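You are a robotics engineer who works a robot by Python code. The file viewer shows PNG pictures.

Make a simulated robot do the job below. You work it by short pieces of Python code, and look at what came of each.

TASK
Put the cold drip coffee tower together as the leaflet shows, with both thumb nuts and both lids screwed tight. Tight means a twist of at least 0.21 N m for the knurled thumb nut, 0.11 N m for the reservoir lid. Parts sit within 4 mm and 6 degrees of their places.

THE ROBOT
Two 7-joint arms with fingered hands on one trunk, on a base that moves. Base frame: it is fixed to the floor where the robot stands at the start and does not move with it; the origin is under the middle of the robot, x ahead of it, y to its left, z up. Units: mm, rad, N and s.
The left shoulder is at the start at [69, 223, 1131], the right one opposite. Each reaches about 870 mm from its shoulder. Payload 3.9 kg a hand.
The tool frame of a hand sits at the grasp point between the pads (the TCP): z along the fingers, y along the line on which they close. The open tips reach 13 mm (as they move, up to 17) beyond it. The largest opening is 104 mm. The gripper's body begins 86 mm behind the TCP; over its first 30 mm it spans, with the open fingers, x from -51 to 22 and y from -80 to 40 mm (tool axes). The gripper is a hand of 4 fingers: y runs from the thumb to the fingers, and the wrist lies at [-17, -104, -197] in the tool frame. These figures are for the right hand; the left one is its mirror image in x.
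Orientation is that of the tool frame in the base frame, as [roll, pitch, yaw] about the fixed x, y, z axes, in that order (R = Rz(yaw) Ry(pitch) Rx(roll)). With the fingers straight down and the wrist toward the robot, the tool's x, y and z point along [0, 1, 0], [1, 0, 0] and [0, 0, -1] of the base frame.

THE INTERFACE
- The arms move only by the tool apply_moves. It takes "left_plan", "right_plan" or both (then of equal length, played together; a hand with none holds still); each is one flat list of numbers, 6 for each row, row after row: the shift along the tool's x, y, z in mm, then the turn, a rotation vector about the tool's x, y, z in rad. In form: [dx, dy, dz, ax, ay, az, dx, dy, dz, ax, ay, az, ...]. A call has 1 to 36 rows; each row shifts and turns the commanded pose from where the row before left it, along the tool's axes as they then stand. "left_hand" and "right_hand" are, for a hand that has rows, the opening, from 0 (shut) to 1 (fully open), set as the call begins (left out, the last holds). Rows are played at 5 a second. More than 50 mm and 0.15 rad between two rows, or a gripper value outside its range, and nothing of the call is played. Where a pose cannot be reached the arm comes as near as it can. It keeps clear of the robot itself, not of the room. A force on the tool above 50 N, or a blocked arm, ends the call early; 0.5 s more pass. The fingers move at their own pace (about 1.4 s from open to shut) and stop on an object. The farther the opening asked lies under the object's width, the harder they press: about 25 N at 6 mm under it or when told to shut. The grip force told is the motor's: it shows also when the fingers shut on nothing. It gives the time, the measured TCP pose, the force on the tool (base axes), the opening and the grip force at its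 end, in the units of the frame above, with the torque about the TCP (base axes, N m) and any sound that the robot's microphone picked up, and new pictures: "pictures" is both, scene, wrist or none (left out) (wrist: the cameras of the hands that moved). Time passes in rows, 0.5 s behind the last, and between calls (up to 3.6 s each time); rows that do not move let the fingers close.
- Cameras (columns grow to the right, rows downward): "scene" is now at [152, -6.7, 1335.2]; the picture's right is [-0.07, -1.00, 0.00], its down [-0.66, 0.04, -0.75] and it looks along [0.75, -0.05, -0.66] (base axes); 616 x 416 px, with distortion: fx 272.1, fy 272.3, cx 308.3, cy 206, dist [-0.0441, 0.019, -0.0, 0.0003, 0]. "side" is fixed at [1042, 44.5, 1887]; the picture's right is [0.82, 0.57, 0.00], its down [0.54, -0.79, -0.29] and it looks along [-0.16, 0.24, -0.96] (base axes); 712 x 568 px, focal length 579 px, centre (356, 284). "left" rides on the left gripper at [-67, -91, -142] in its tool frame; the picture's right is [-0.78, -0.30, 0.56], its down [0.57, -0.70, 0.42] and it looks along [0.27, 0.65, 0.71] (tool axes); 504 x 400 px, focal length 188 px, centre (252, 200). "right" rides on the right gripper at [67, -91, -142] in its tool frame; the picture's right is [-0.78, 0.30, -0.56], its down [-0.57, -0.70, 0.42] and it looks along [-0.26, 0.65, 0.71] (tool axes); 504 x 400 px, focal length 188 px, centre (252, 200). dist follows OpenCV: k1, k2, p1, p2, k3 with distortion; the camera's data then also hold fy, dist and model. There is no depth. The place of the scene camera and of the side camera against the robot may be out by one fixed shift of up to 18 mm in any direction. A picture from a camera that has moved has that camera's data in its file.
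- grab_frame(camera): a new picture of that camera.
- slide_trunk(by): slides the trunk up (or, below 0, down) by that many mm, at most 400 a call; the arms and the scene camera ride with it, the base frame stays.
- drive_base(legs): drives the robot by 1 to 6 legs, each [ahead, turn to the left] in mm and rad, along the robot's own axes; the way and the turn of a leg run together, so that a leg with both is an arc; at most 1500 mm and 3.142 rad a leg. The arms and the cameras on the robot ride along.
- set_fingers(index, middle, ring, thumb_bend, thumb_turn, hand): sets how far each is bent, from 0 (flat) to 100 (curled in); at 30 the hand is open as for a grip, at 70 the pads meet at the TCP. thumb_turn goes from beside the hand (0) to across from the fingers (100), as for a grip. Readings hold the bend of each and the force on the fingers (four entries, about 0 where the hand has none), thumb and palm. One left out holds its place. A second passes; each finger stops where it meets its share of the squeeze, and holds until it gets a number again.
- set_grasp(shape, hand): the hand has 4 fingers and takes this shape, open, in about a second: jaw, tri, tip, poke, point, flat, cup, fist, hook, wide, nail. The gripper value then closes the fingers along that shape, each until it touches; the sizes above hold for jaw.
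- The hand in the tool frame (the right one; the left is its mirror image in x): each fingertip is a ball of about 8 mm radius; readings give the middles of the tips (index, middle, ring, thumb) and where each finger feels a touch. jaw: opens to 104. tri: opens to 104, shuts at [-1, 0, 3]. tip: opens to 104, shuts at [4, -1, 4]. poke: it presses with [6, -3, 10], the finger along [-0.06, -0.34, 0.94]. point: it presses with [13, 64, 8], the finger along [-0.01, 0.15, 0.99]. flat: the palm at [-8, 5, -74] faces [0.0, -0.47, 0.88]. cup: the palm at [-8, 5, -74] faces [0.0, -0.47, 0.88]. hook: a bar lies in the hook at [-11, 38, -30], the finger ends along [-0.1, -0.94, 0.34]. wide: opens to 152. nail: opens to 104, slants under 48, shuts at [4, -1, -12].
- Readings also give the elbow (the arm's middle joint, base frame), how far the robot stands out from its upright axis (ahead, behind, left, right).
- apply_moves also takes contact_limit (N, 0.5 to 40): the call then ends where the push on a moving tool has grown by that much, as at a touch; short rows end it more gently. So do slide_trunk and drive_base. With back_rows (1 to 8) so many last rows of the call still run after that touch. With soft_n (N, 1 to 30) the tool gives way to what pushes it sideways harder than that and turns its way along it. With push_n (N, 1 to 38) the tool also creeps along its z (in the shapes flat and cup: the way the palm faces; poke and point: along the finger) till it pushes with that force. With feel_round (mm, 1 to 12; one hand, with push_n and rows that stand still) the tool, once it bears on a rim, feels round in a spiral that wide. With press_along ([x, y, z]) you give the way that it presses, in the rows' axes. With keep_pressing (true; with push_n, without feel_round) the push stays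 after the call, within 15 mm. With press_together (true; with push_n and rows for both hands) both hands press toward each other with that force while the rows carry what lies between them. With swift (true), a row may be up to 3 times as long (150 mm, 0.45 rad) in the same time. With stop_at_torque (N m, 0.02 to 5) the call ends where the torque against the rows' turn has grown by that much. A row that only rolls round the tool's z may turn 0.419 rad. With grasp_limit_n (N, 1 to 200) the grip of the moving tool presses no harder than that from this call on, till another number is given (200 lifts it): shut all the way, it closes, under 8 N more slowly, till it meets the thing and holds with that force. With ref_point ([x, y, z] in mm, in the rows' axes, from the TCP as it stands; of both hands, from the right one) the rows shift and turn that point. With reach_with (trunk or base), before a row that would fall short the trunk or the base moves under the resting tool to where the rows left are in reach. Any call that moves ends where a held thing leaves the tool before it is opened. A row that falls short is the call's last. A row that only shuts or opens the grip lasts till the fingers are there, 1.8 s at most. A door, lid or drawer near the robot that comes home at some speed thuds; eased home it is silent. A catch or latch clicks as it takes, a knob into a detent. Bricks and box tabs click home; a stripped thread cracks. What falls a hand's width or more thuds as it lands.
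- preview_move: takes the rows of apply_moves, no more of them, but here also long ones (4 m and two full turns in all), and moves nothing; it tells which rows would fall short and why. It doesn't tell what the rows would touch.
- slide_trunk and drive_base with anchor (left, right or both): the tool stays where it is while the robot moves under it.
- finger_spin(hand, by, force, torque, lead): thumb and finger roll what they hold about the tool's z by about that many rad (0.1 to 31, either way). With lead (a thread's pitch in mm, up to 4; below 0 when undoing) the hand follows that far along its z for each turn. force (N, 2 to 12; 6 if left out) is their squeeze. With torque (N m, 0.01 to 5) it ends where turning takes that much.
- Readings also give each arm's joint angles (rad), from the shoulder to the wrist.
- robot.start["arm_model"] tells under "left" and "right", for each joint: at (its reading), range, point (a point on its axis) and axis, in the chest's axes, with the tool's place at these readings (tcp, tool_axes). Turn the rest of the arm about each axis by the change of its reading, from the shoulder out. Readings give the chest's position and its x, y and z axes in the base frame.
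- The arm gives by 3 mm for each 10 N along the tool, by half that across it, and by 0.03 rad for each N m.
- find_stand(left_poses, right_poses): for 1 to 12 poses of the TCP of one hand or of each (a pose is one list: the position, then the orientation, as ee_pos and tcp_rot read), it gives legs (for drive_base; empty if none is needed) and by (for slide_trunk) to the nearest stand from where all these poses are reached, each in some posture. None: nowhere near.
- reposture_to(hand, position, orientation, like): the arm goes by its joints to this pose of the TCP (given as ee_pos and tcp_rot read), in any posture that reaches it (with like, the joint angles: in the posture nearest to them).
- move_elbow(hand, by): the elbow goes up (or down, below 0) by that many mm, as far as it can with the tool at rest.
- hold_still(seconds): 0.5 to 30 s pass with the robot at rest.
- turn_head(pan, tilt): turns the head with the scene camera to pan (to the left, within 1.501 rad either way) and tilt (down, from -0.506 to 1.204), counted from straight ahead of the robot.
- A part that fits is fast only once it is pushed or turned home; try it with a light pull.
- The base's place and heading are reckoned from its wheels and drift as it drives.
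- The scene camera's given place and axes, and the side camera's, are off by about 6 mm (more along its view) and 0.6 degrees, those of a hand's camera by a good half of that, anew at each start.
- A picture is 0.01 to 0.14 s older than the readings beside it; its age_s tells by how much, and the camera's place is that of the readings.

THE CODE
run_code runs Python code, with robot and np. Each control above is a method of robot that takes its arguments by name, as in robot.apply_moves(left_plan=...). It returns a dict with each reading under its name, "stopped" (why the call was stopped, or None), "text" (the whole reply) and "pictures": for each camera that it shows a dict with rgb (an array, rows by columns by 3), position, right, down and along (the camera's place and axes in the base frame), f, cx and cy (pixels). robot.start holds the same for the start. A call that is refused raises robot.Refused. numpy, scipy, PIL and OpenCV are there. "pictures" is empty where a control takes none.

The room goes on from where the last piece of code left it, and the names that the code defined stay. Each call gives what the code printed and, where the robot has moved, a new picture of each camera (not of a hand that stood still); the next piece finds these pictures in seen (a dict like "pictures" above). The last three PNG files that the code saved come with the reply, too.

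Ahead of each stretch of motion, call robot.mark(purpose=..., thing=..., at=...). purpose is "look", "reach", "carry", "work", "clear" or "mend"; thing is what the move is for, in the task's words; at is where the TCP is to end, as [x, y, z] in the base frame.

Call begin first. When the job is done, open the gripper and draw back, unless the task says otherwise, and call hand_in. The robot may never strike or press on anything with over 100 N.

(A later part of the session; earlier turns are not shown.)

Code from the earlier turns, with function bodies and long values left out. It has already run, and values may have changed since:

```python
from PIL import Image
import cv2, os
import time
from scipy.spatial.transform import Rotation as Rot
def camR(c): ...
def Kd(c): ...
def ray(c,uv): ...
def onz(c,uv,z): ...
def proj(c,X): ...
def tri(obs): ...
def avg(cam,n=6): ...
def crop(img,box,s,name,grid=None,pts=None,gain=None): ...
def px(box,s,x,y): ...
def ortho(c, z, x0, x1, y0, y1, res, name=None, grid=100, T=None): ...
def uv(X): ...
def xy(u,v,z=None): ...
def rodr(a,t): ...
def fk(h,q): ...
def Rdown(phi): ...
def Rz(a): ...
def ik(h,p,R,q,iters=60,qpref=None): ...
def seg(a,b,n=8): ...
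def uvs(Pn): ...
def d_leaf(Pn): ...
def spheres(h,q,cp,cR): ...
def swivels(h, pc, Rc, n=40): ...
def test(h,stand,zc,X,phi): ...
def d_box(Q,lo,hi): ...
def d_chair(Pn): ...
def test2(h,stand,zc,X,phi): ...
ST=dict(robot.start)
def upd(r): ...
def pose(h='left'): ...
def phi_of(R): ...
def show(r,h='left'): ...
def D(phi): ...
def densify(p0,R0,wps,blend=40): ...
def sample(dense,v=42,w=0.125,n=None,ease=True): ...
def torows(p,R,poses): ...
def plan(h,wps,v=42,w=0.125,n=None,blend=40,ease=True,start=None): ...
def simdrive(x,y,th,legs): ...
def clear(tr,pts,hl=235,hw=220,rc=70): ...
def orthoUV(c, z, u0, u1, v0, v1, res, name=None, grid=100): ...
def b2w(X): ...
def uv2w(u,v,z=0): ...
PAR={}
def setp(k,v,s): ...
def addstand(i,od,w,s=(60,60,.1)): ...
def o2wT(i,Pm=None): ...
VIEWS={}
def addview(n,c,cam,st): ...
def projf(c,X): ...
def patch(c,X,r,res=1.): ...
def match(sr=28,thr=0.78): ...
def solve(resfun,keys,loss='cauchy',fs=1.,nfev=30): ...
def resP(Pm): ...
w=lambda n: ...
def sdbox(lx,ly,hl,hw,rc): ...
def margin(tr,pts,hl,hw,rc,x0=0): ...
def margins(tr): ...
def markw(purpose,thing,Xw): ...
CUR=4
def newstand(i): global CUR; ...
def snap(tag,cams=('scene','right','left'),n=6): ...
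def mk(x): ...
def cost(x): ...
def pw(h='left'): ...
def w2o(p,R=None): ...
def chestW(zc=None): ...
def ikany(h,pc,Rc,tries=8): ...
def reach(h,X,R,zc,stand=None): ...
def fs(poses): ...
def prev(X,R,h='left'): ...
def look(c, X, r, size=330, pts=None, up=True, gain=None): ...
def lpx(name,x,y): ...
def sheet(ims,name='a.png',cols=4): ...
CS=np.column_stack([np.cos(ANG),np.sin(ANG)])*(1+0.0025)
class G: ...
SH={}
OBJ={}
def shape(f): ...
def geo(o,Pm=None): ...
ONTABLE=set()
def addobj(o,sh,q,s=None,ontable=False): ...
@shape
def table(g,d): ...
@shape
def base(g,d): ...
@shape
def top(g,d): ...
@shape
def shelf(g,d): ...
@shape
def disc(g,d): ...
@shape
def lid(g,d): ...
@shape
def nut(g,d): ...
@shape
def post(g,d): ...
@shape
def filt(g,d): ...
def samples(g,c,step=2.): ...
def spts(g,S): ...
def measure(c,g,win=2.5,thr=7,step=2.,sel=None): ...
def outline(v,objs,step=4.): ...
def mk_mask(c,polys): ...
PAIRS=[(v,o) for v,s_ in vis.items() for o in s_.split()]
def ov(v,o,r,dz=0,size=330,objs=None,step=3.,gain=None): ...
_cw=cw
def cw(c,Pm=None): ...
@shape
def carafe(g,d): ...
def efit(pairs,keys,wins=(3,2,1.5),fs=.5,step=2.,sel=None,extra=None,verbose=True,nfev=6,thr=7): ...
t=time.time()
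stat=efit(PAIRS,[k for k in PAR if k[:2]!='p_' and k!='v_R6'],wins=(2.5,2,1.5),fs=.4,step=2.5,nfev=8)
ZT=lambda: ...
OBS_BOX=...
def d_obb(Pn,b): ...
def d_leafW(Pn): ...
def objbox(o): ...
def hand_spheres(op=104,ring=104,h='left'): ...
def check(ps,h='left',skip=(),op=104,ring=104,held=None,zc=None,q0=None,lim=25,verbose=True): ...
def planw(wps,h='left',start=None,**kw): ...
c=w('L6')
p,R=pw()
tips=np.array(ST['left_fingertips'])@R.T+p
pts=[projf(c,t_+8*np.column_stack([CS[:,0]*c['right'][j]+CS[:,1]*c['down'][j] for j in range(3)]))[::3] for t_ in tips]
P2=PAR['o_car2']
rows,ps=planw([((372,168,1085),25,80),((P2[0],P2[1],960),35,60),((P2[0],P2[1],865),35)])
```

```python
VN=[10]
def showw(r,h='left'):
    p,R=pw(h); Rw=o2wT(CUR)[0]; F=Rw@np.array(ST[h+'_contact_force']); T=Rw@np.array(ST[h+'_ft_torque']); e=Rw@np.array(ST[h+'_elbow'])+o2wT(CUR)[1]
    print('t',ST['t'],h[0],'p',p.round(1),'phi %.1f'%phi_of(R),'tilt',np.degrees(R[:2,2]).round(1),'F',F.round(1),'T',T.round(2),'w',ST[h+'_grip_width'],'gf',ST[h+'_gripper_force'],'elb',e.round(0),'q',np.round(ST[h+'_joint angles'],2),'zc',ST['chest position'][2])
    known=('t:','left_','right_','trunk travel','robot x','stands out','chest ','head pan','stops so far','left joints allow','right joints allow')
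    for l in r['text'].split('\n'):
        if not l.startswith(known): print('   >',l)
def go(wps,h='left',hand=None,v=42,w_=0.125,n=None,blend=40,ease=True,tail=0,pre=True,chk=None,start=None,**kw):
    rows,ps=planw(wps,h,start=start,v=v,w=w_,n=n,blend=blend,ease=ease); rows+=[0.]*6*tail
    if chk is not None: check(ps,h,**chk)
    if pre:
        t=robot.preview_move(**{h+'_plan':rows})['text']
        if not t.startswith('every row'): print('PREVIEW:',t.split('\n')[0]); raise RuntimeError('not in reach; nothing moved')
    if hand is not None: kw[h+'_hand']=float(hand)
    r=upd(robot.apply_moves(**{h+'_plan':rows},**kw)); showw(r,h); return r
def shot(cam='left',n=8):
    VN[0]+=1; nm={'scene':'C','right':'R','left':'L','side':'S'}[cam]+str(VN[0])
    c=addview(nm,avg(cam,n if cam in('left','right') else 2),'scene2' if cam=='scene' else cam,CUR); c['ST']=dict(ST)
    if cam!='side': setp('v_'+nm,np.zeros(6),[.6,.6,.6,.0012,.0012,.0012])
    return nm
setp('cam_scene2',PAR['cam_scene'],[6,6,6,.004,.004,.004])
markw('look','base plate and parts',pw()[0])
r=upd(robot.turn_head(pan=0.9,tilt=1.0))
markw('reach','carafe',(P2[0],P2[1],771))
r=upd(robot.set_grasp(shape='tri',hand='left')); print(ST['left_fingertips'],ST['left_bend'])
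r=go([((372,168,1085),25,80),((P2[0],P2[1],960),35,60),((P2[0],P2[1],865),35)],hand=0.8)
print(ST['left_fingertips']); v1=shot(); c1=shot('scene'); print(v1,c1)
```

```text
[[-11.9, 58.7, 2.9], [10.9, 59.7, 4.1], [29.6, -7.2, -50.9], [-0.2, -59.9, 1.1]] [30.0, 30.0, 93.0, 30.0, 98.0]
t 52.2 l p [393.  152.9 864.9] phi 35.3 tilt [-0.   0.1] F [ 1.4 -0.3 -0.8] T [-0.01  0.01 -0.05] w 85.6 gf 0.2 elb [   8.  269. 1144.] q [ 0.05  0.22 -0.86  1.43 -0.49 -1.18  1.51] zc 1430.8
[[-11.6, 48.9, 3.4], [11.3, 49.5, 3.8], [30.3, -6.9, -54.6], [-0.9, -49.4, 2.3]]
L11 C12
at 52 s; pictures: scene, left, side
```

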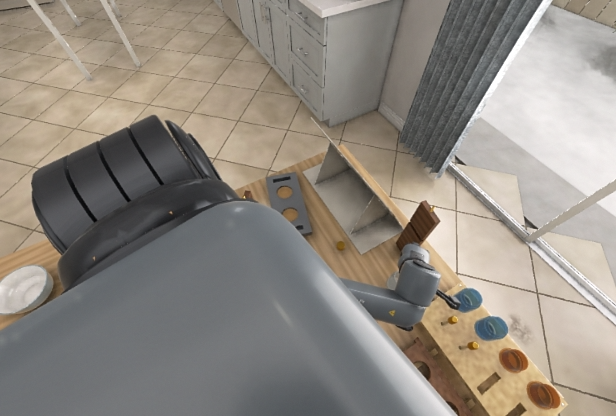

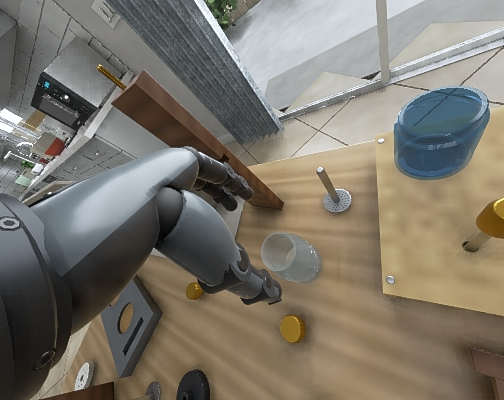

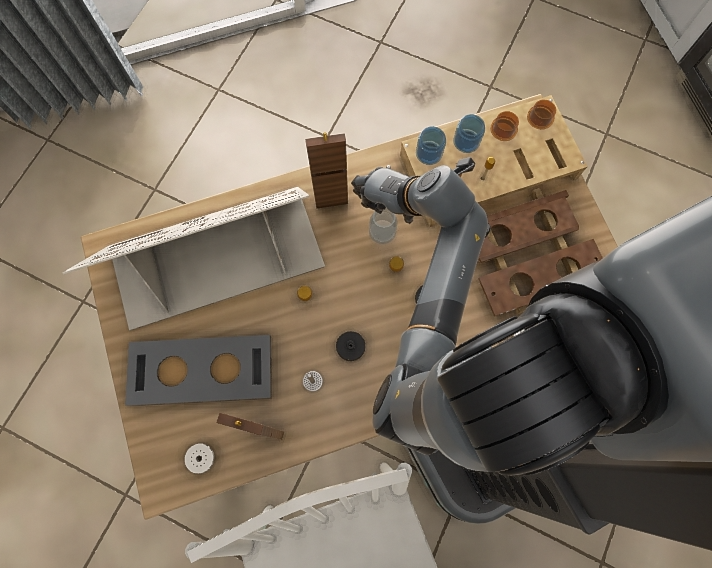

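```python
def tipdots(v):
    c=w(v); S_=VIEWS[v]['ST']; h=VIEWS[v]['cam']; Rw,t=o2wT(VIEWS[v]['st']); p=Rw@np.array(S_[h+'_ee_pos'])+t; R=Rw@Rot.from_euler('xyz',S_[h+'_tcp_rot']).as_matrix()
    out=[]
    for t_ in np.array(S_[h+'_fingertips'])@R.T+p:
        a=t_-c['position']; a/=np.linalg.norm(a); e1=np.cross(a,[0,0,1.]); e1/=np.linalg.norm(e1); e2=np.cross(a,e1); out.append(t_+8*(CS[::3,:1]*e1+CS[::3,1:]*e2))
    return np.vstack(out)
def handmask(v,extra=()):
    c=VIEWS[v]; S_=c['ST']; cw_=w(v); mk_mask(c,[[(0,180),(30,200),(130,156),(180,142),(200,147),(222,208),(245,238),(228,296),(198,294),(160,256),(74,334),(46,400),(0,400)]]+list(extra))
    d=projf(cw_,tipdots(v)).reshape(4,-1,2)
    for k,anchor in((0,[(195,145),(190,185)]),(1,[(195,165),(195,200)]),(3,[(232,232),(205,290),(250,250),(240,298)])):
        hull=cv2.convexHull(np.vstack([d[k],anchor]).astype(np.int32)); cv2.fillConvexPoly(c['mask'],hull,1)
    c['mask']=cv2.dilate(c['mask'],np.ones((7,7),np.uint8))
def vshow(v,objs,box=(150,100,400,350),s=4,name='a.png',extra=None,step=4.,tips=True,gain=None):
    pts=outline(v,objs,step)+([tipdots(v)] if tips and VIEWS[v]['cam'] in('left','right') else [])+([extra] if extra is not None else [])
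    return crop(VIEWS[v],box,s,name,pts=projf(w(v),np.vstack(pts)) if pts else None,gain=gain)
handmask(v1)
_=vshow(v1,['car2','nut1','nut2','f2','post2','base','lid1'],(90,60,400,400),3.3)
```

```text
at 52 s; pictures: a.png
```

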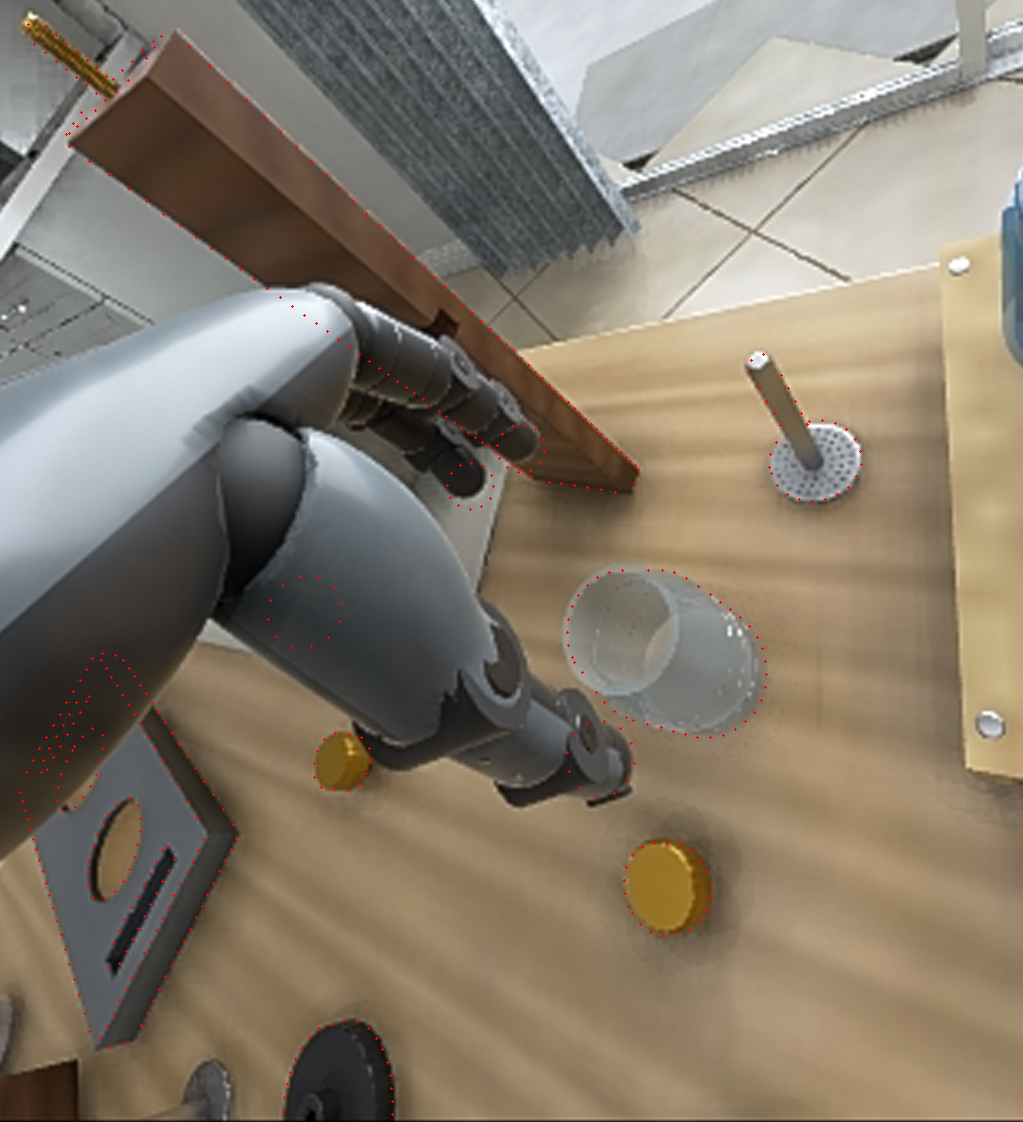

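```python
PAIRS+=[(v1,o) for o in 'car2 nut1 nut2 f2 post2 base lid1'.split()]
del PAR['cam_ileft'],PAR['cam_iright'],PAR['cam_iscene']
def allkeys(pairs):
    ks=set()
    for v,o in pairs:
        c=VIEWS[v]; ks|={'cam_'+c['cam'],'cam_i'+c['cam'],'st%d'%(0 if c['cam']=='side' else c['st']),'v_'+v,'o_'+o,'d_'+OBJ[o]}
    return [k for k in PAR if k in ks]
stat=efit(PAIRS,allkeys(PAIRS),wins=(3,1.5),fs=.4,step=2.5,verbose=False)
for k in ('cam_left','st6','o_table','o_car2','o_base','d_post','d_carafe','v_'+v1): print(k,PAR[k])
P2=PAR['o_car2'].copy()
def at(X,phi,off=(0,0,0)):  # TCP so that tool point off lies at X
    R=D(phi) if np.isscalar(phi) else phi; return np.array(X,float)-R@np.array(off,float)
markw('reach','carafe',(P2[0],P2[1],771))
r=go([(at((P2[0],P2[1],ZT()+42),35,(0.5,0,0)),35)],v=30)
r=upd(robot.apply_moves(left_plan=[0.]*6,left_hand=0.,grasp_limit_n=15)); showw(r); print(ST['left_fingertips'],ST['left_finger forces'],ST['left_bend'])
v2=shot(); handmask(v2); _=vshow(v2,['car2','nut2','f2'],(170,130,400,360),4)
```

```text
cam_left [ 0.116 -1.302 -1.157 -0.005  0.002 -0.   ]
st6 [-56.511  -8.385   0.157]
o_table [294.708 228.839 728.223   0.   ]
o_car2 [393.015 153.202   0.   ]
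o_base [230.653 596.267   0.      1.291]
d_post [ 69.181  15.134 263.875   2.124  20.705]
d_carafe [28.609 54.322 20.202 68.903 81.167]
v_L11 [-0.005 -0.024  0.293 -0.001 -0.001 -0.001]
t 53.4 l p [394.8 153.1 770.3] phi 34.7 tilt [ 0.4 -0.1] F [ 0.4 -0.4 -0.4] T [-0.   -0.01  0.  ] w 85.6 gf 0.2 elb [  46.  258. 1145.] q [ 0.17  0.17 -0.98  1.   -0.52 -0.95  1.79] zc 1428.8
t 55.5 l p [394.4 153.4 770.4] phi 34.7 tilt [ 0.3 -0.1] F [0.6 0.  0. ] T [0.02 0.01 0.04] w 54.7 gf 0.3 elb [  45.  256. 1148.] q [ 0.17  0.17 -0.98  1.   -0.52 -0.95  1.79] zc 1428.8
[[-10.3, 30.0, 4.8], [10.9, 31.8, 3.9], [30.3, -6.9, -54.6], [0.1, -40.0, 3.2]] [0.6, 0.0, 0.1, 0.0, 0.3, 0.0] [52.0, 52.0, 95.0, 46.0, 99.0]
at 56 s; pictures: scene, left, side, a.png
```

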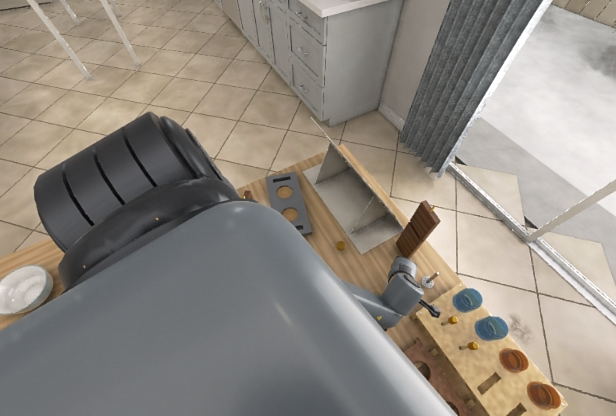

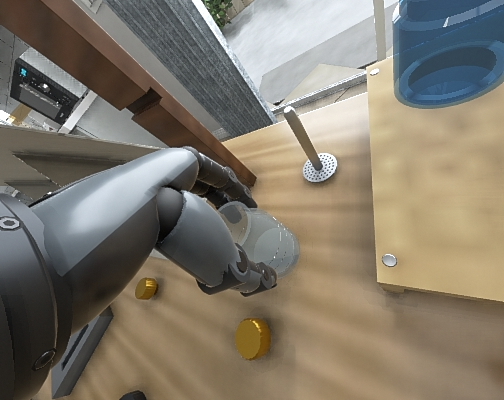

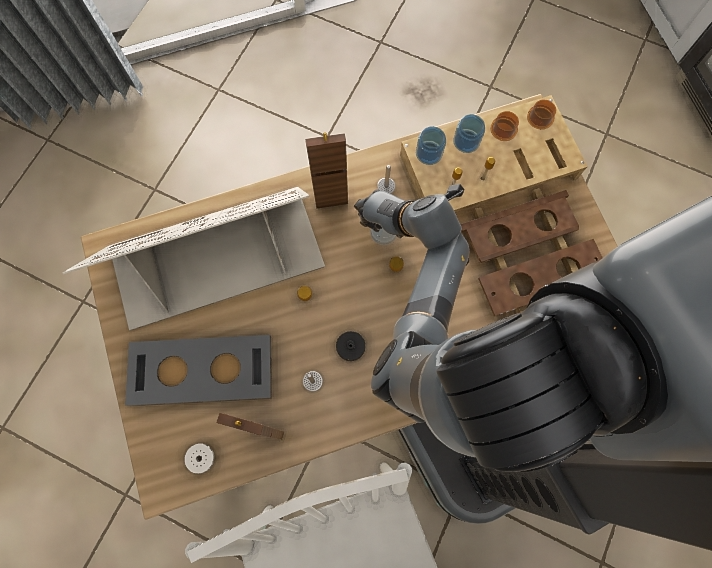

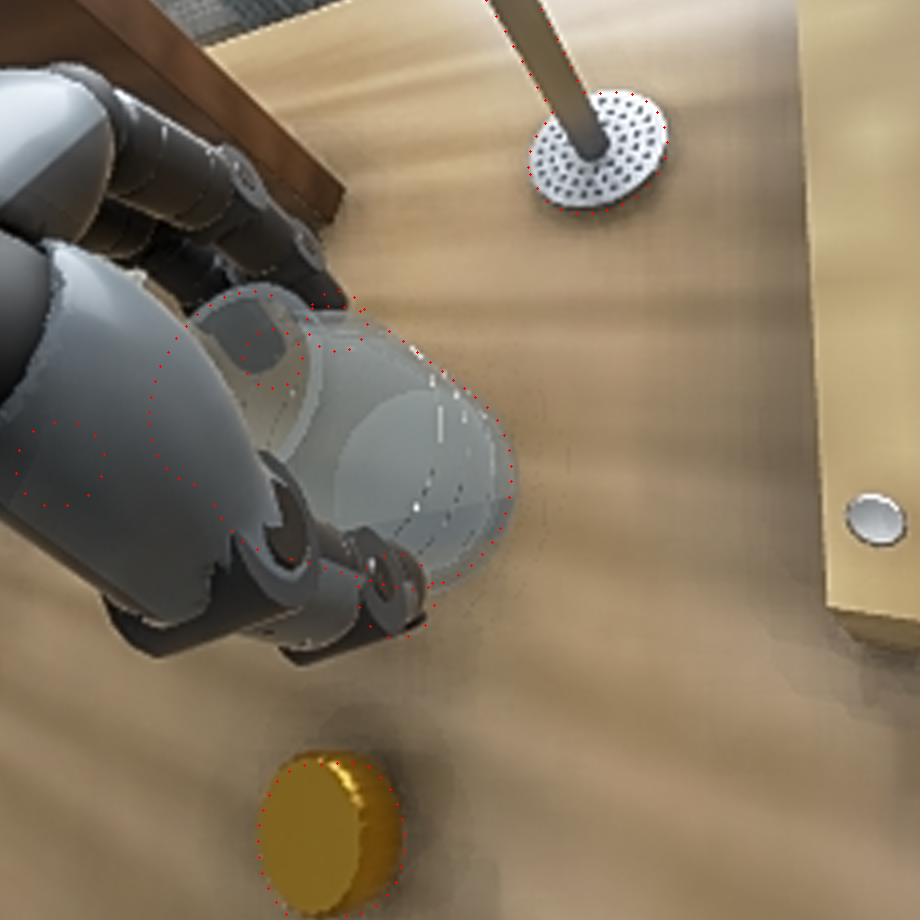

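```python
r=upd(robot.hold_still(seconds=0.5)); showw(r); print(ST['left_fingertips'],ST['left_finger forces'],ST['left_bend'])
print([l for l in r['text'].split('\n') if l.startswith('left_')][-8:])
```

```text
t 56.0 l p [394.3 153.3 770.3] phi 34.7 tilt [ 0.3 -0.1] F [ 0.1 -0.5 -0.1] T [ 0.01 -0.02 -0.02] w 49.3 gf 14.7 elb [  45.  256. 1148.] q [ 0.17  0.17 -0.98  1.   -0.52 -0.95  1.79] zc 1428.8
[[-9.3, 28.8, 4.5], [10.6, 29.1, 3.9], [30.1, -7.3, -57.0], [0.8, -38.0, 2.8]] [5.7, 5.0, 0.0, 0.0, 11.0, 0.0] [54.0, 53.0, 97.0, 49.0, 100.0]
['left_gripper_force: 14.7', 'left_shape: tri', 'left_bend: [54.0, 53.0, 97.0, 49.0, 100.0]', 'left_finger forces: [5.7, 5.0, 0.0, 0.0, 11.0, 0.0]', 'left_fingertips: [[-9.3, 28.8, 4.5], [10.6, 29.1, 3.9], [30.1, -7.3, -57.0], [0.8, -38.0, 2.8]]', 'left_touch: [[-7.2, 23.7, 4.1], [10.1, 24.9, 3.8], -, [0.0, -30.5, 2.8]]', 'left_joint angles: [0.173, 0.166, -0.977, 0.997, -0.52, -0.948, 1.789]', 'left_elbow: [1100.1, 177.3, 1148.5]']
at 56 s; pictures: scene, left, side
```

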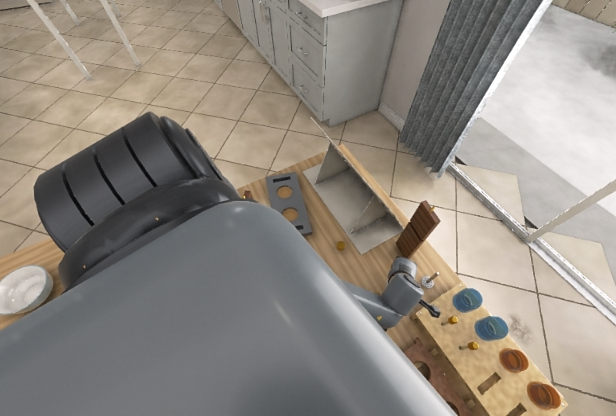

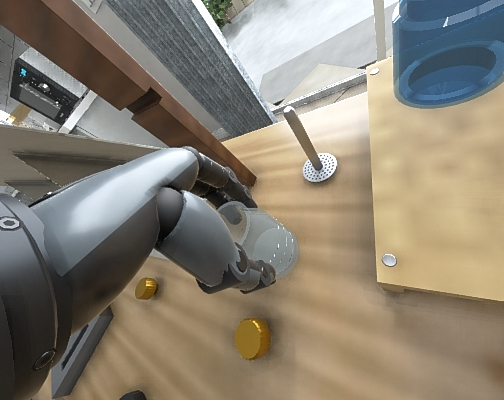

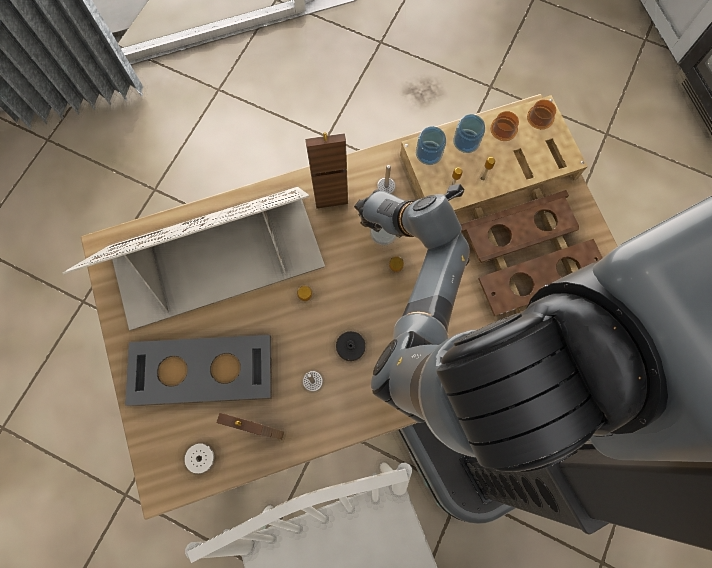

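```python
PAIRS+=[(v2,o) for o in 'nut2 f2 post2 nut1'.split()]
def basept(a,n=0,z=None):
    q=PAR['o_base']; p=np.r_[q[:2],0]+Rz(q[3])@[a,n,0]; p[2]=ZT()+PAR['d_base'][2] if z is None else z; return p
def camtool(h='left'):
    Ps=[];Rs=[]
    for n,c in VIEWS.items():
        if c['cam']==h and 'ST' in c:
            R=Rot.from_euler('xyz',c['ST'][h+'_tcp_rot']).as_matrix(); Ps.append(R.T@(c['position']-np.array(c['ST'][h+'_ee_pos']))); Rs.append(R.T@camR(c).T)
    return np.mean(Ps,0),Rot.from_matrix(np.array(Rs)).mean().as_matrix(),np.array(Ps)
print(camtool()[2])
off=np.array([0,-2.5,42]); pad=basept(PAR['d_base'][6]); hov=at(pad+[0,0,12],90,off); print(pad,hov)
held=(np.array([[0,-2.5,14.],[0,-2.5,-10]]),np.array([30,30.]))
markw('carry','carafe',hov-[0,0,16])
p,R=pw()
r=go([(p+[0,0,75],40,30),((285,225,868),60,70),((243,480,868),90,60),(hov+[0,0,50],90,35),(hov,90)],chk=dict(op=56,ring=0,held=held,skip=('car2',),lim=30))
v3=shot(); handmask(v3); print(ST['left_touch'])
```

```text
[[ -67.179  -89.151 -142.014]
 [ -66.511  -91.781 -140.712]
 [ -66.529  -90.957 -141.287]
 [ -67.225  -90.543 -142.892]]
[245.017 646.343 750.134] [245.017 648.843 804.134]
rows 18 ikfail [] q [ 0.01  0.62 -0.29  0.94 -0.06 -0.86  1.76] elbow [ -17.  386. 1189.] near {('held', 'table'): (19, 0), ('arm', 'post1'): (20, 17), ('held', 'base'): (10, 17)}
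t 58.0 l p [285.4 257.7 867.1] phi 63.5 tilt [-0.3 -0.2] F [ 0.3 -0.1  0.1] T [0.01 0.03 0.05] w 18.0 gf 0.2 elb [ -85.  298. 1158.] q [-0.24  0.36 -0.74  1.69 -0.54 -1.38  1.81] zc 1429.7
   > stopped in row 8 (left hand): the held thing left the tool; the commanded pose is now the measured one
[[-7.2, 23.7, 4.1], [10.1, 24.9, 3.8], None, [0.0, -30.5, 2.8]]
at 60 s; pictures: scene, left, side
```

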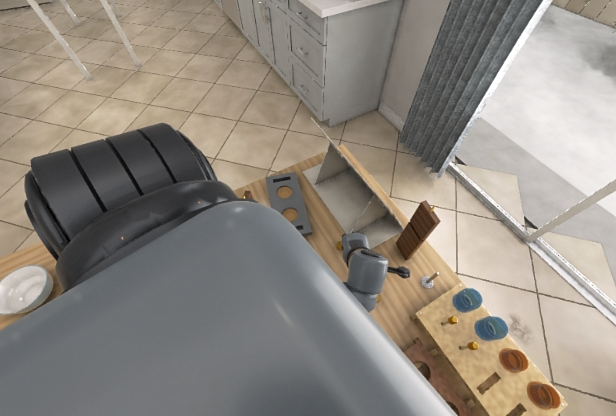

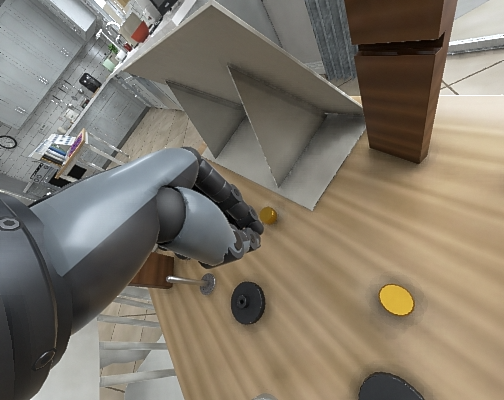

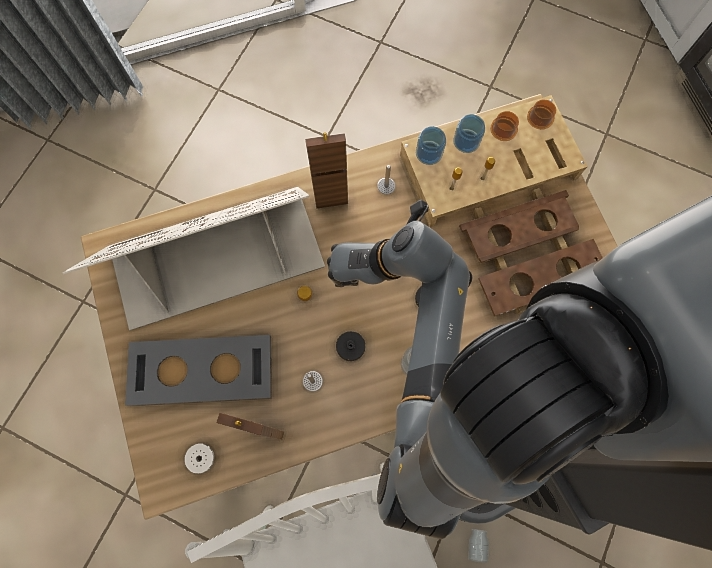

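```python
print('\n'.join(l for l in r['text'].split('\n') if not l.startswith('right_')))
s1=shot('side'); S_=VIEWS[s1]; print(S_['age_s'])
print(onz(w(s1),(479,545),29), PAR['st6'])
a=crop(S_,(390,440,590,568),5,None,grid=20); Image.fromarray(a).save('a.png')
a=crop(VIEWS[v2],(190,170,320,300),5,None); b_=crop(VIEWS[v3],(190,170,320,300),5,None); Image.fromarray(np.hstack([a,b_])).save('b.png')
```

```text
t: 58.0
left_ee_pos: [899.8, 311.0, 867.1]
left_tcp_rot: [-3.136, -0.004, -1.059]
left_contact_force: [-0.2, 0.2, 0.1]
left_ft_torque: [-0.02, -0.02, 0.05]
left_grip_width: 18.0
left_gripper_force: 0.2
left_shape: tri
left_bend: [63.0, 63.0, 95.0, 62.0, 100.0]
left_finger forces: [0.0, 0.0, 0.1, 0.0, 0.0, 0.0]
left_fingertips: [[-7.9, 16.0, 3.8], [11.5, 17.0, 3.4], [30.0, -6.1, -54.0], [0.3, -20.0, 3.2]]
left_joint angles: [-0.239, 0.361, -0.735, 1.693, -0.536, -1.384, 1.808]
left_elbow: [1183.7, 69.9, 1158.1]
left joints allow a turn about the tool's z of: [6.283, -1.222]
trunk travel left (down, up): [-883.0, 57.0]
robot x, y, heading: [1332.1, 339.3, 2.703]
stands out: [454.0, 240.0, 379.0, 561.0]
chest position: [1329.5, 341.1, 1429.7]
chest axes: [[-0.9041, 0.4272, -0.0006], [-0.4272, -0.9041, 0.0015], [0.0001, 0.0015, 1.0]]
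head pan, tilt: [0.899, 1.0]
stops so far: 2
stopped in row 8 (left hand): the held thing left the tool; the commanded pose is now the measured one
0.104
[-385.736   95.883   29.   ] [-56.511  -8.385   0.157]
at 61 s; pictures: a.png, b.png
```

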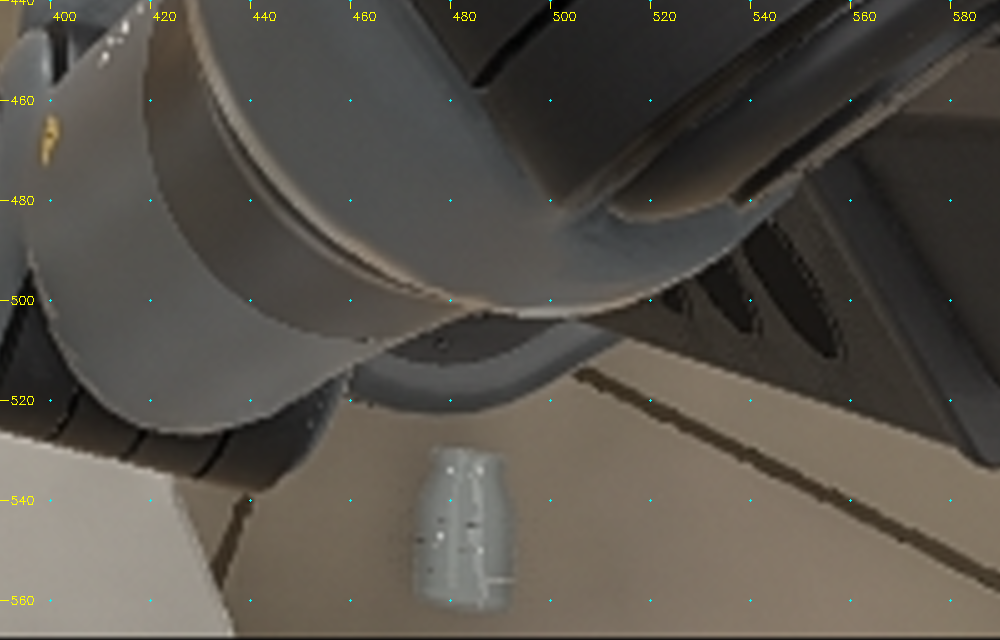

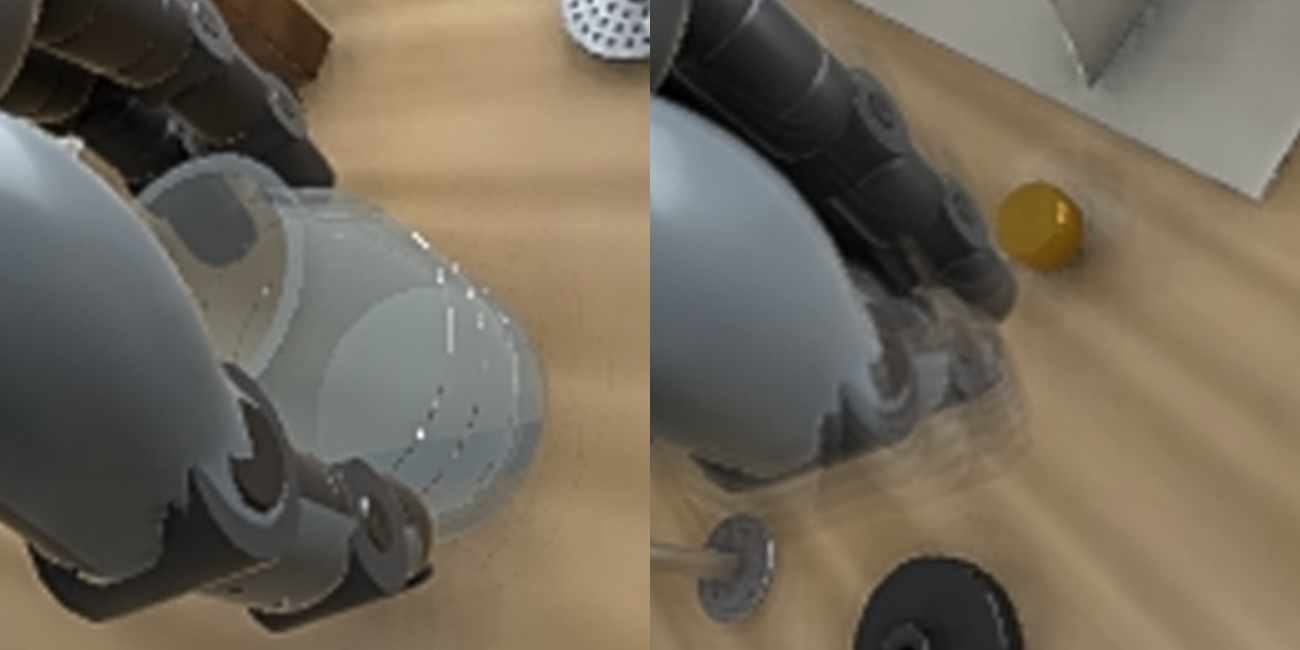

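```python
PAIRS=[p for p in PAIRS if p[1]!='car2']; del VIEWS[v3]
PAR['o_car2'][:2]=[-386,96]; 
stat=efit(PAIRS,[k for k in allkeys(PAIRS)],wins=(3,1.5),fs=.4,step=2.5,verbose=False)
for k in ('cam_left','st6','o_table','o_car1','o_base','d_post','d_nut','v_'+v2): print(k,PAR[k])
P1=PAR['o_car1'].copy()
def prevchain(wps,h='left',start=None):
    p,R=pw(h); ps=sample(densify(p,R,wps,30),v=70,w=0.25,ease=False)
    if len(ps)>36: ps=sample(densify(p,R,wps,30),n=36,ease=False)
    t=robot.preview_move(**{h+'_plan':torows(p,R,ps)})['text'].split('\n')[0]; print('preview:',t,'(of %d)'%len(ps)); return t.startswith('every')
pad=basept(PAR['d_base'][6])
ok=prevchain([((P1[0]+30,P1[1],875),85),((P1[0],P1[1],860),90),((P1[0],P1[1],770),90),((P1[0],P1[1],800),90),((240,270,810),90),((245,480,815),90),((pad[0],pad[1],805),90),((pad[0],pad[1],785),90)])
if ok:
    markw('reach','carafe',(P1[0],P1[1],771))
    r=go([((P1[0]+30,P1[1]+5,875),85),((P1[0],P1[1],850),90)],hand=0.8,chk=dict(op=84,ring=0,skip=('car2',)))
    v4=shot(); handmask(v4); _=vshow(v4,['car1','lid1','lid2','nut1','f1','base'],(170,100,420,350),3.5)
```

```text
cam_left [-0.522 -1.168 -0.997 -0.005  0.001 -0.001]
st6 [-56.838 -10.214   0.157]
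o_table [294.952 227.578 728.654   0.001]
o_car1 [103.876 186.253   0.   ]
o_base [230.67  594.865   0.001   1.292]
d_post [ 69.171  15.128 263.851   2.153  20.787]
d_nut [13.728 21.991  4.856]
v_L13 [-0.317  0.12  -0.041 -0.001  0.     0.001]
preview: every row is in reach (of 12)
rows 7 ikfail [] q [-0.62  0.24 -0.86  1.73 -0.8  -1.56  2.32] elbow [-190.  228. 1188.] near {}
t 62.5 l p [103.3 186.3 849.2] phi 90.0 tilt [ 0.2 -0.1] F [-0.5  0.6 -0.2] T [ 0.01 -0.01 -0.03] w 85.0 gf 0.0 elb [-187.  233. 1190.] q [-0.62  0.25 -0.87  1.74 -0.79 -1.56  2.33] zc 1430.1
at 63 s; pictures: scene, left, side, a.png
```

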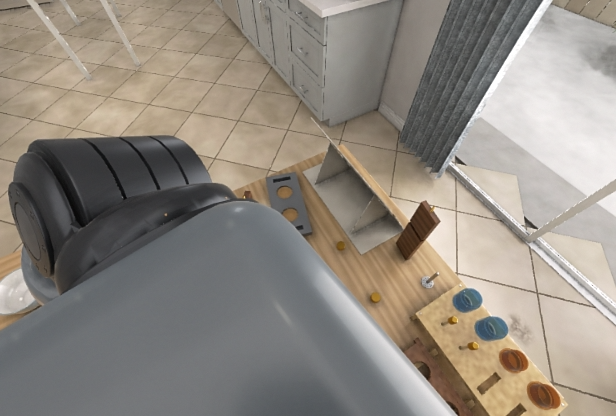

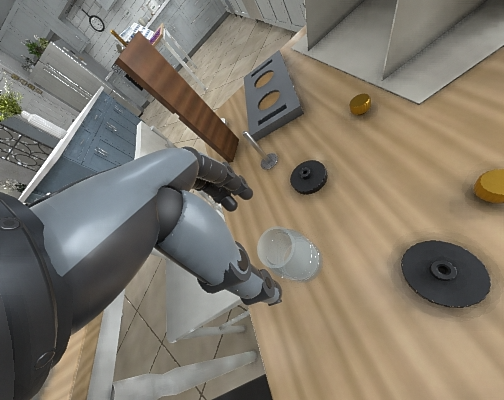

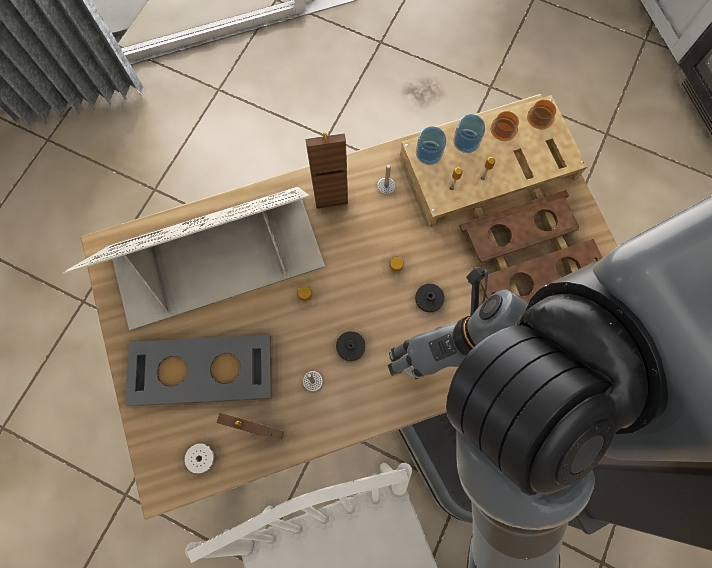

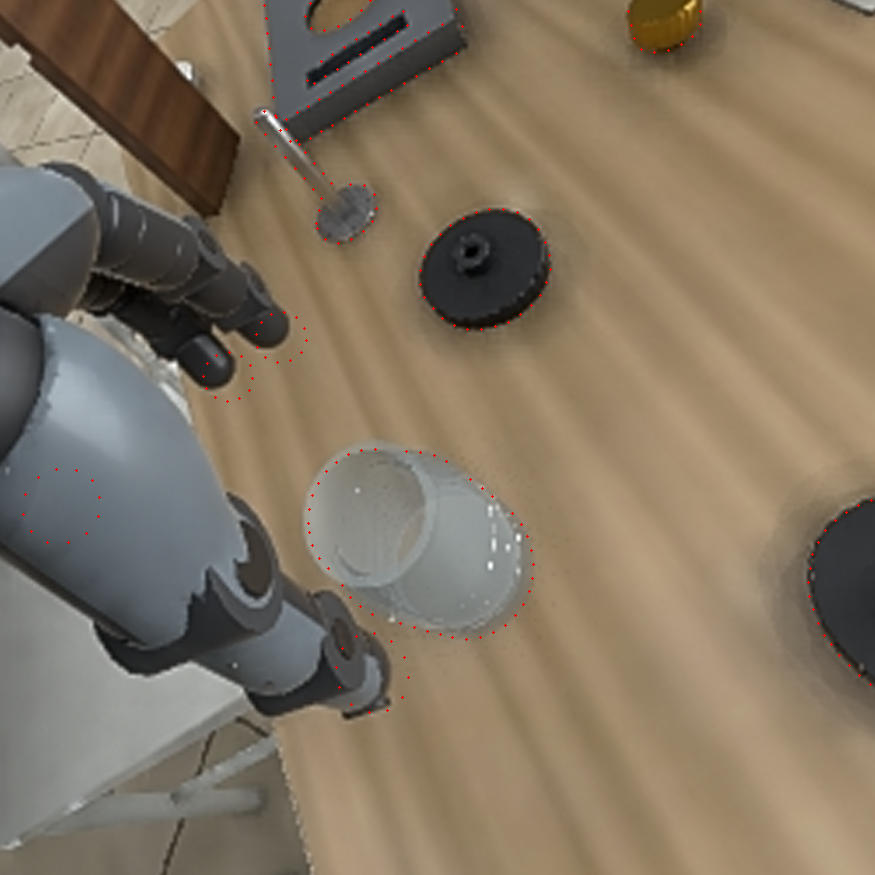

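```python
PAIRS+=[(v4,o) for o in 'car1 lid1 lid2 nut1 f1 base post1'.split()]
stat=efit(PAIRS,[k for k in allkeys(PAIRS)],wins=(3,1.5),fs=.4,step=2.5,verbose=False)
for k in ('cam_left','st6','o_table','o_car1','o_base','d_post','v_'+v4,'v_'+v2,'v_'+v1): print(k,PAR[k])
s2=shot('side')
a=crop(VIEWS[s2],(375,325,445,395),8,None,pts=projf(w(s2),tipdots(v4)))
b_=crop(VIEWS[v4],(200,160,300,315),3.62,None,pts=projf(w(v4),tipdots(v4)))
Image.fromarray(np.hstack([a[:560],b_[:560]])).save('a.png'); print(ST['left_fingertips'])
```

```text
cam_left [-1.146 -0.444 -0.629 -0.004  0.002 -0.001]
st6 [-56.152 -10.921   0.157]
o_table [295.382 227.59  728.559   0.   ]
o_car1 [104.399 186.379   0.   ]
o_base [231.347 594.829   0.      1.292]
d_post [ 69.143  15.103 263.83    2.242  20.723]
v_L16 [-0.008 -0.029 -0.04   0.002 -0.002 -0.001]
v_L13 [-0.51   0.142 -0.096 -0.001  0.001  0.   ]
v_L11 [ 0.47  -0.12   0.466 -0.    -0.001 -0.002]
[[-10.5, 49.1, 3.8], [11.6, 48.5, 3.2], [30.0, -6.1, -54.0], [0.0, -51.0, 2.5]]
at 63 s; pictures: a.png
```

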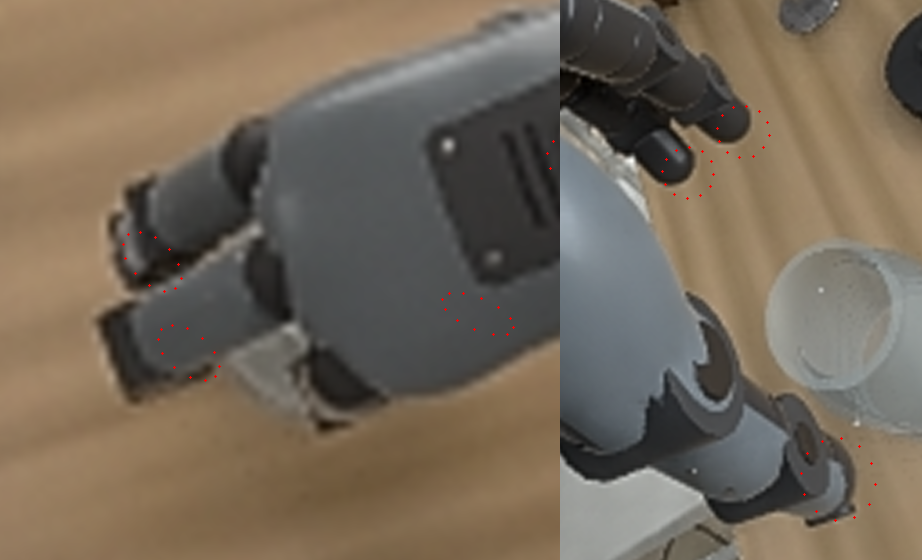

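```python
def toolfromview(v,h='left'):
    Pc,Rc,_=camtool(h); Pc=np.array([-67*(1 if h=='left' else -1),-91,-142.]) if 0 else Pc
    m=PAR['cam_'+h]; Pc=Pc+Rc@m[:3]; Rc=Rc@Rot.from_rotvec(m[3:]).as_matrix()
    c=w(v); R=camR(c).T@Rc.T; return c['position']-R@Pc,R
def fing(h='left'): print('  tips',ST[h+'_fingertips'],'touch',ST.get(h+'_touch'),'ff',ST[h+'_finger forces'],'bend',ST[h+'_bend'])
_upd=upd
def upd(r):
    if 't' in r:
        for h in('left','right'): ST.pop(h+'_touch',None)
    return _upd(r)
print(toolfromview(v4)[0],pw()[0])
P1=PAR['o_car1'].copy()
r=go([(at((P1[0],P1[1],ZT()+38),90,(0.5,-1,0)),90)],v=30,start=toolfromview(v4),pre=False)
r=upd(robot.apply_moves(left_plan=[0.]*6,left_hand=0.47,grasp_limit_n=9)); showw(r); fing()
r=upd(robot.hold_still(seconds=1.0)); showw(r); fing()
```

```text
[103.178 186.44  849.622] [104.052 185.514 849.2  ]
t 63.8 l p [104.3 187.8 768.5] phi 90.0 tilt [-0.1 -0. ] F [-0.9 -0.   0.3] T [-0.   -0.01  0.  ] w 85.0 gf 0.0 elb [-150.  222. 1171.] q [-0.5   0.18 -0.84  1.39 -0.76 -1.4   2.47] zc 1430.1
t 65.3 l p [104.  187.8 768.7] phi 90.0 tilt [-0.1 -0. ] F [-0.3  0.2 -0.7] T [0.02 0.02 0.02] w 49.7 gf 9.0 elb [-150.  222. 1171.] q [-0.5   0.18 -0.84  1.39 -0.76 -1.4   2.47] zc 1430.1
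  tips [[-9.6, 32.0, 4.4], [10.7, 32.2, 3.4], [30.1, -7.0, -58.6], [-0.1, -34.5, 3.5]] touch [[-6.5, 27.5, 3.1], [9.0, 27.4, 4.1], None, [1.3, -29.6, 2.6]] ff [3.7, 4.6, 0.1, 0.1, 8.1, 0.0] bend [51.0, 51.0, 98.0, 50.0, 100.0]
t 66.3 l p [104.1 187.6 768.8] phi 90.0 tilt [-0.1 -0. ] F [ 0.6 -0.3  0.1] T [-0.01 -0.02  0.01] w 50.1 gf 4.3 elb [-150.  222. 1171.] q [-0.5   0.18 -0.84  1.39 -0.76 -1.4   2.47] zc 1430.1
  tips [[-9.6, 32.0, 4.4], [10.7, 32.2, 3.4], [29.9, -5.5, -62.0], [0.6, -36.0, 3.7]] touch [[-7.6, 26.3, 4.1], [8.2, 25.3, 3.7], None, [1.1, -29.5, 3.1]] ff [1.7, 2.5, 0.1, 0.1, 4.0, 0.0] bend [51.0, 52.0, 100.0, 50.0, 100.0]
at 66 s; pictures: scene, left, side
```

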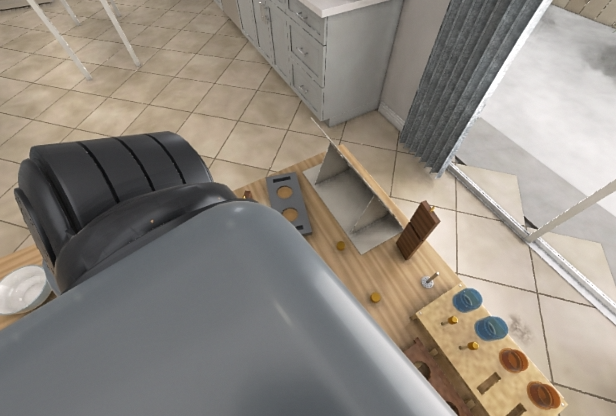

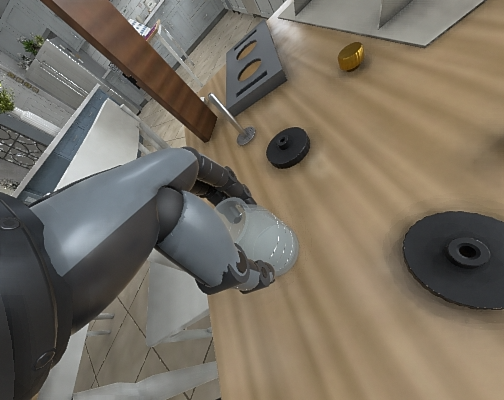

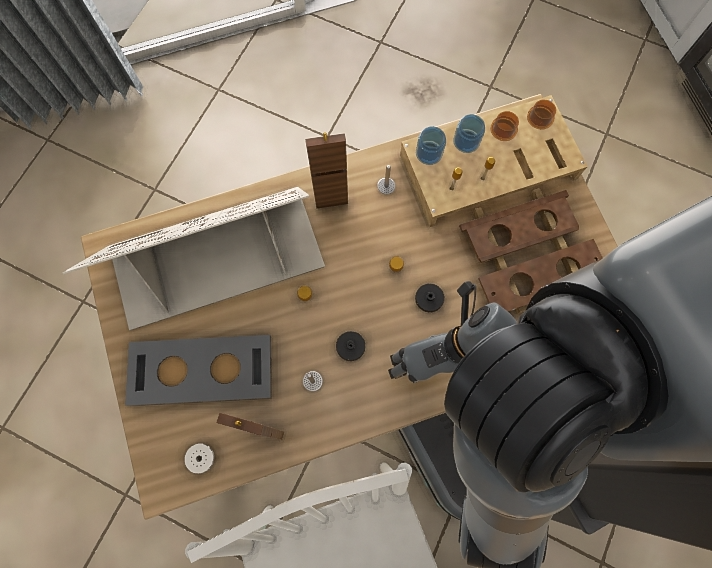

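```python
markw('carry','carafe',basept(52,0,785))
p,R=pw()
r=go([(p+[0,0,12],R)],n=3,tail=5,pre=False); fing()
v5=shot(); handmask(v5)
```

```text
t 68.1 l p [104.5 188.  779.1] phi 90.0 tilt [-0.1 -0. ] F [ 0.3 -0.8 -0.3] T [-0.02  0.01 -0.02] w 50.5 gf 6.1 elb [-154.  226. 1172.] q [-0.52  0.18 -0.84  1.44 -0.77 -1.42  2.44] zc 1430.1
  tips [[-9.6, 32.0, 4.4], [10.7, 32.2, 3.4], [30.2, -4.6, -62.8], [0.6, -36.0, 3.7]] touch [[-6.5, 25.6, 4.2], [9.1, 26.6, 4.6], None, [0.1, -29.1, 2.5]] ff [2.2, 3.3, 0.1, 0.0, 5.2, 0.0] bend [51.0, 52.0, 100.0, 50.0, 100.0]
at 68 s; pictures: scene, left, side
```

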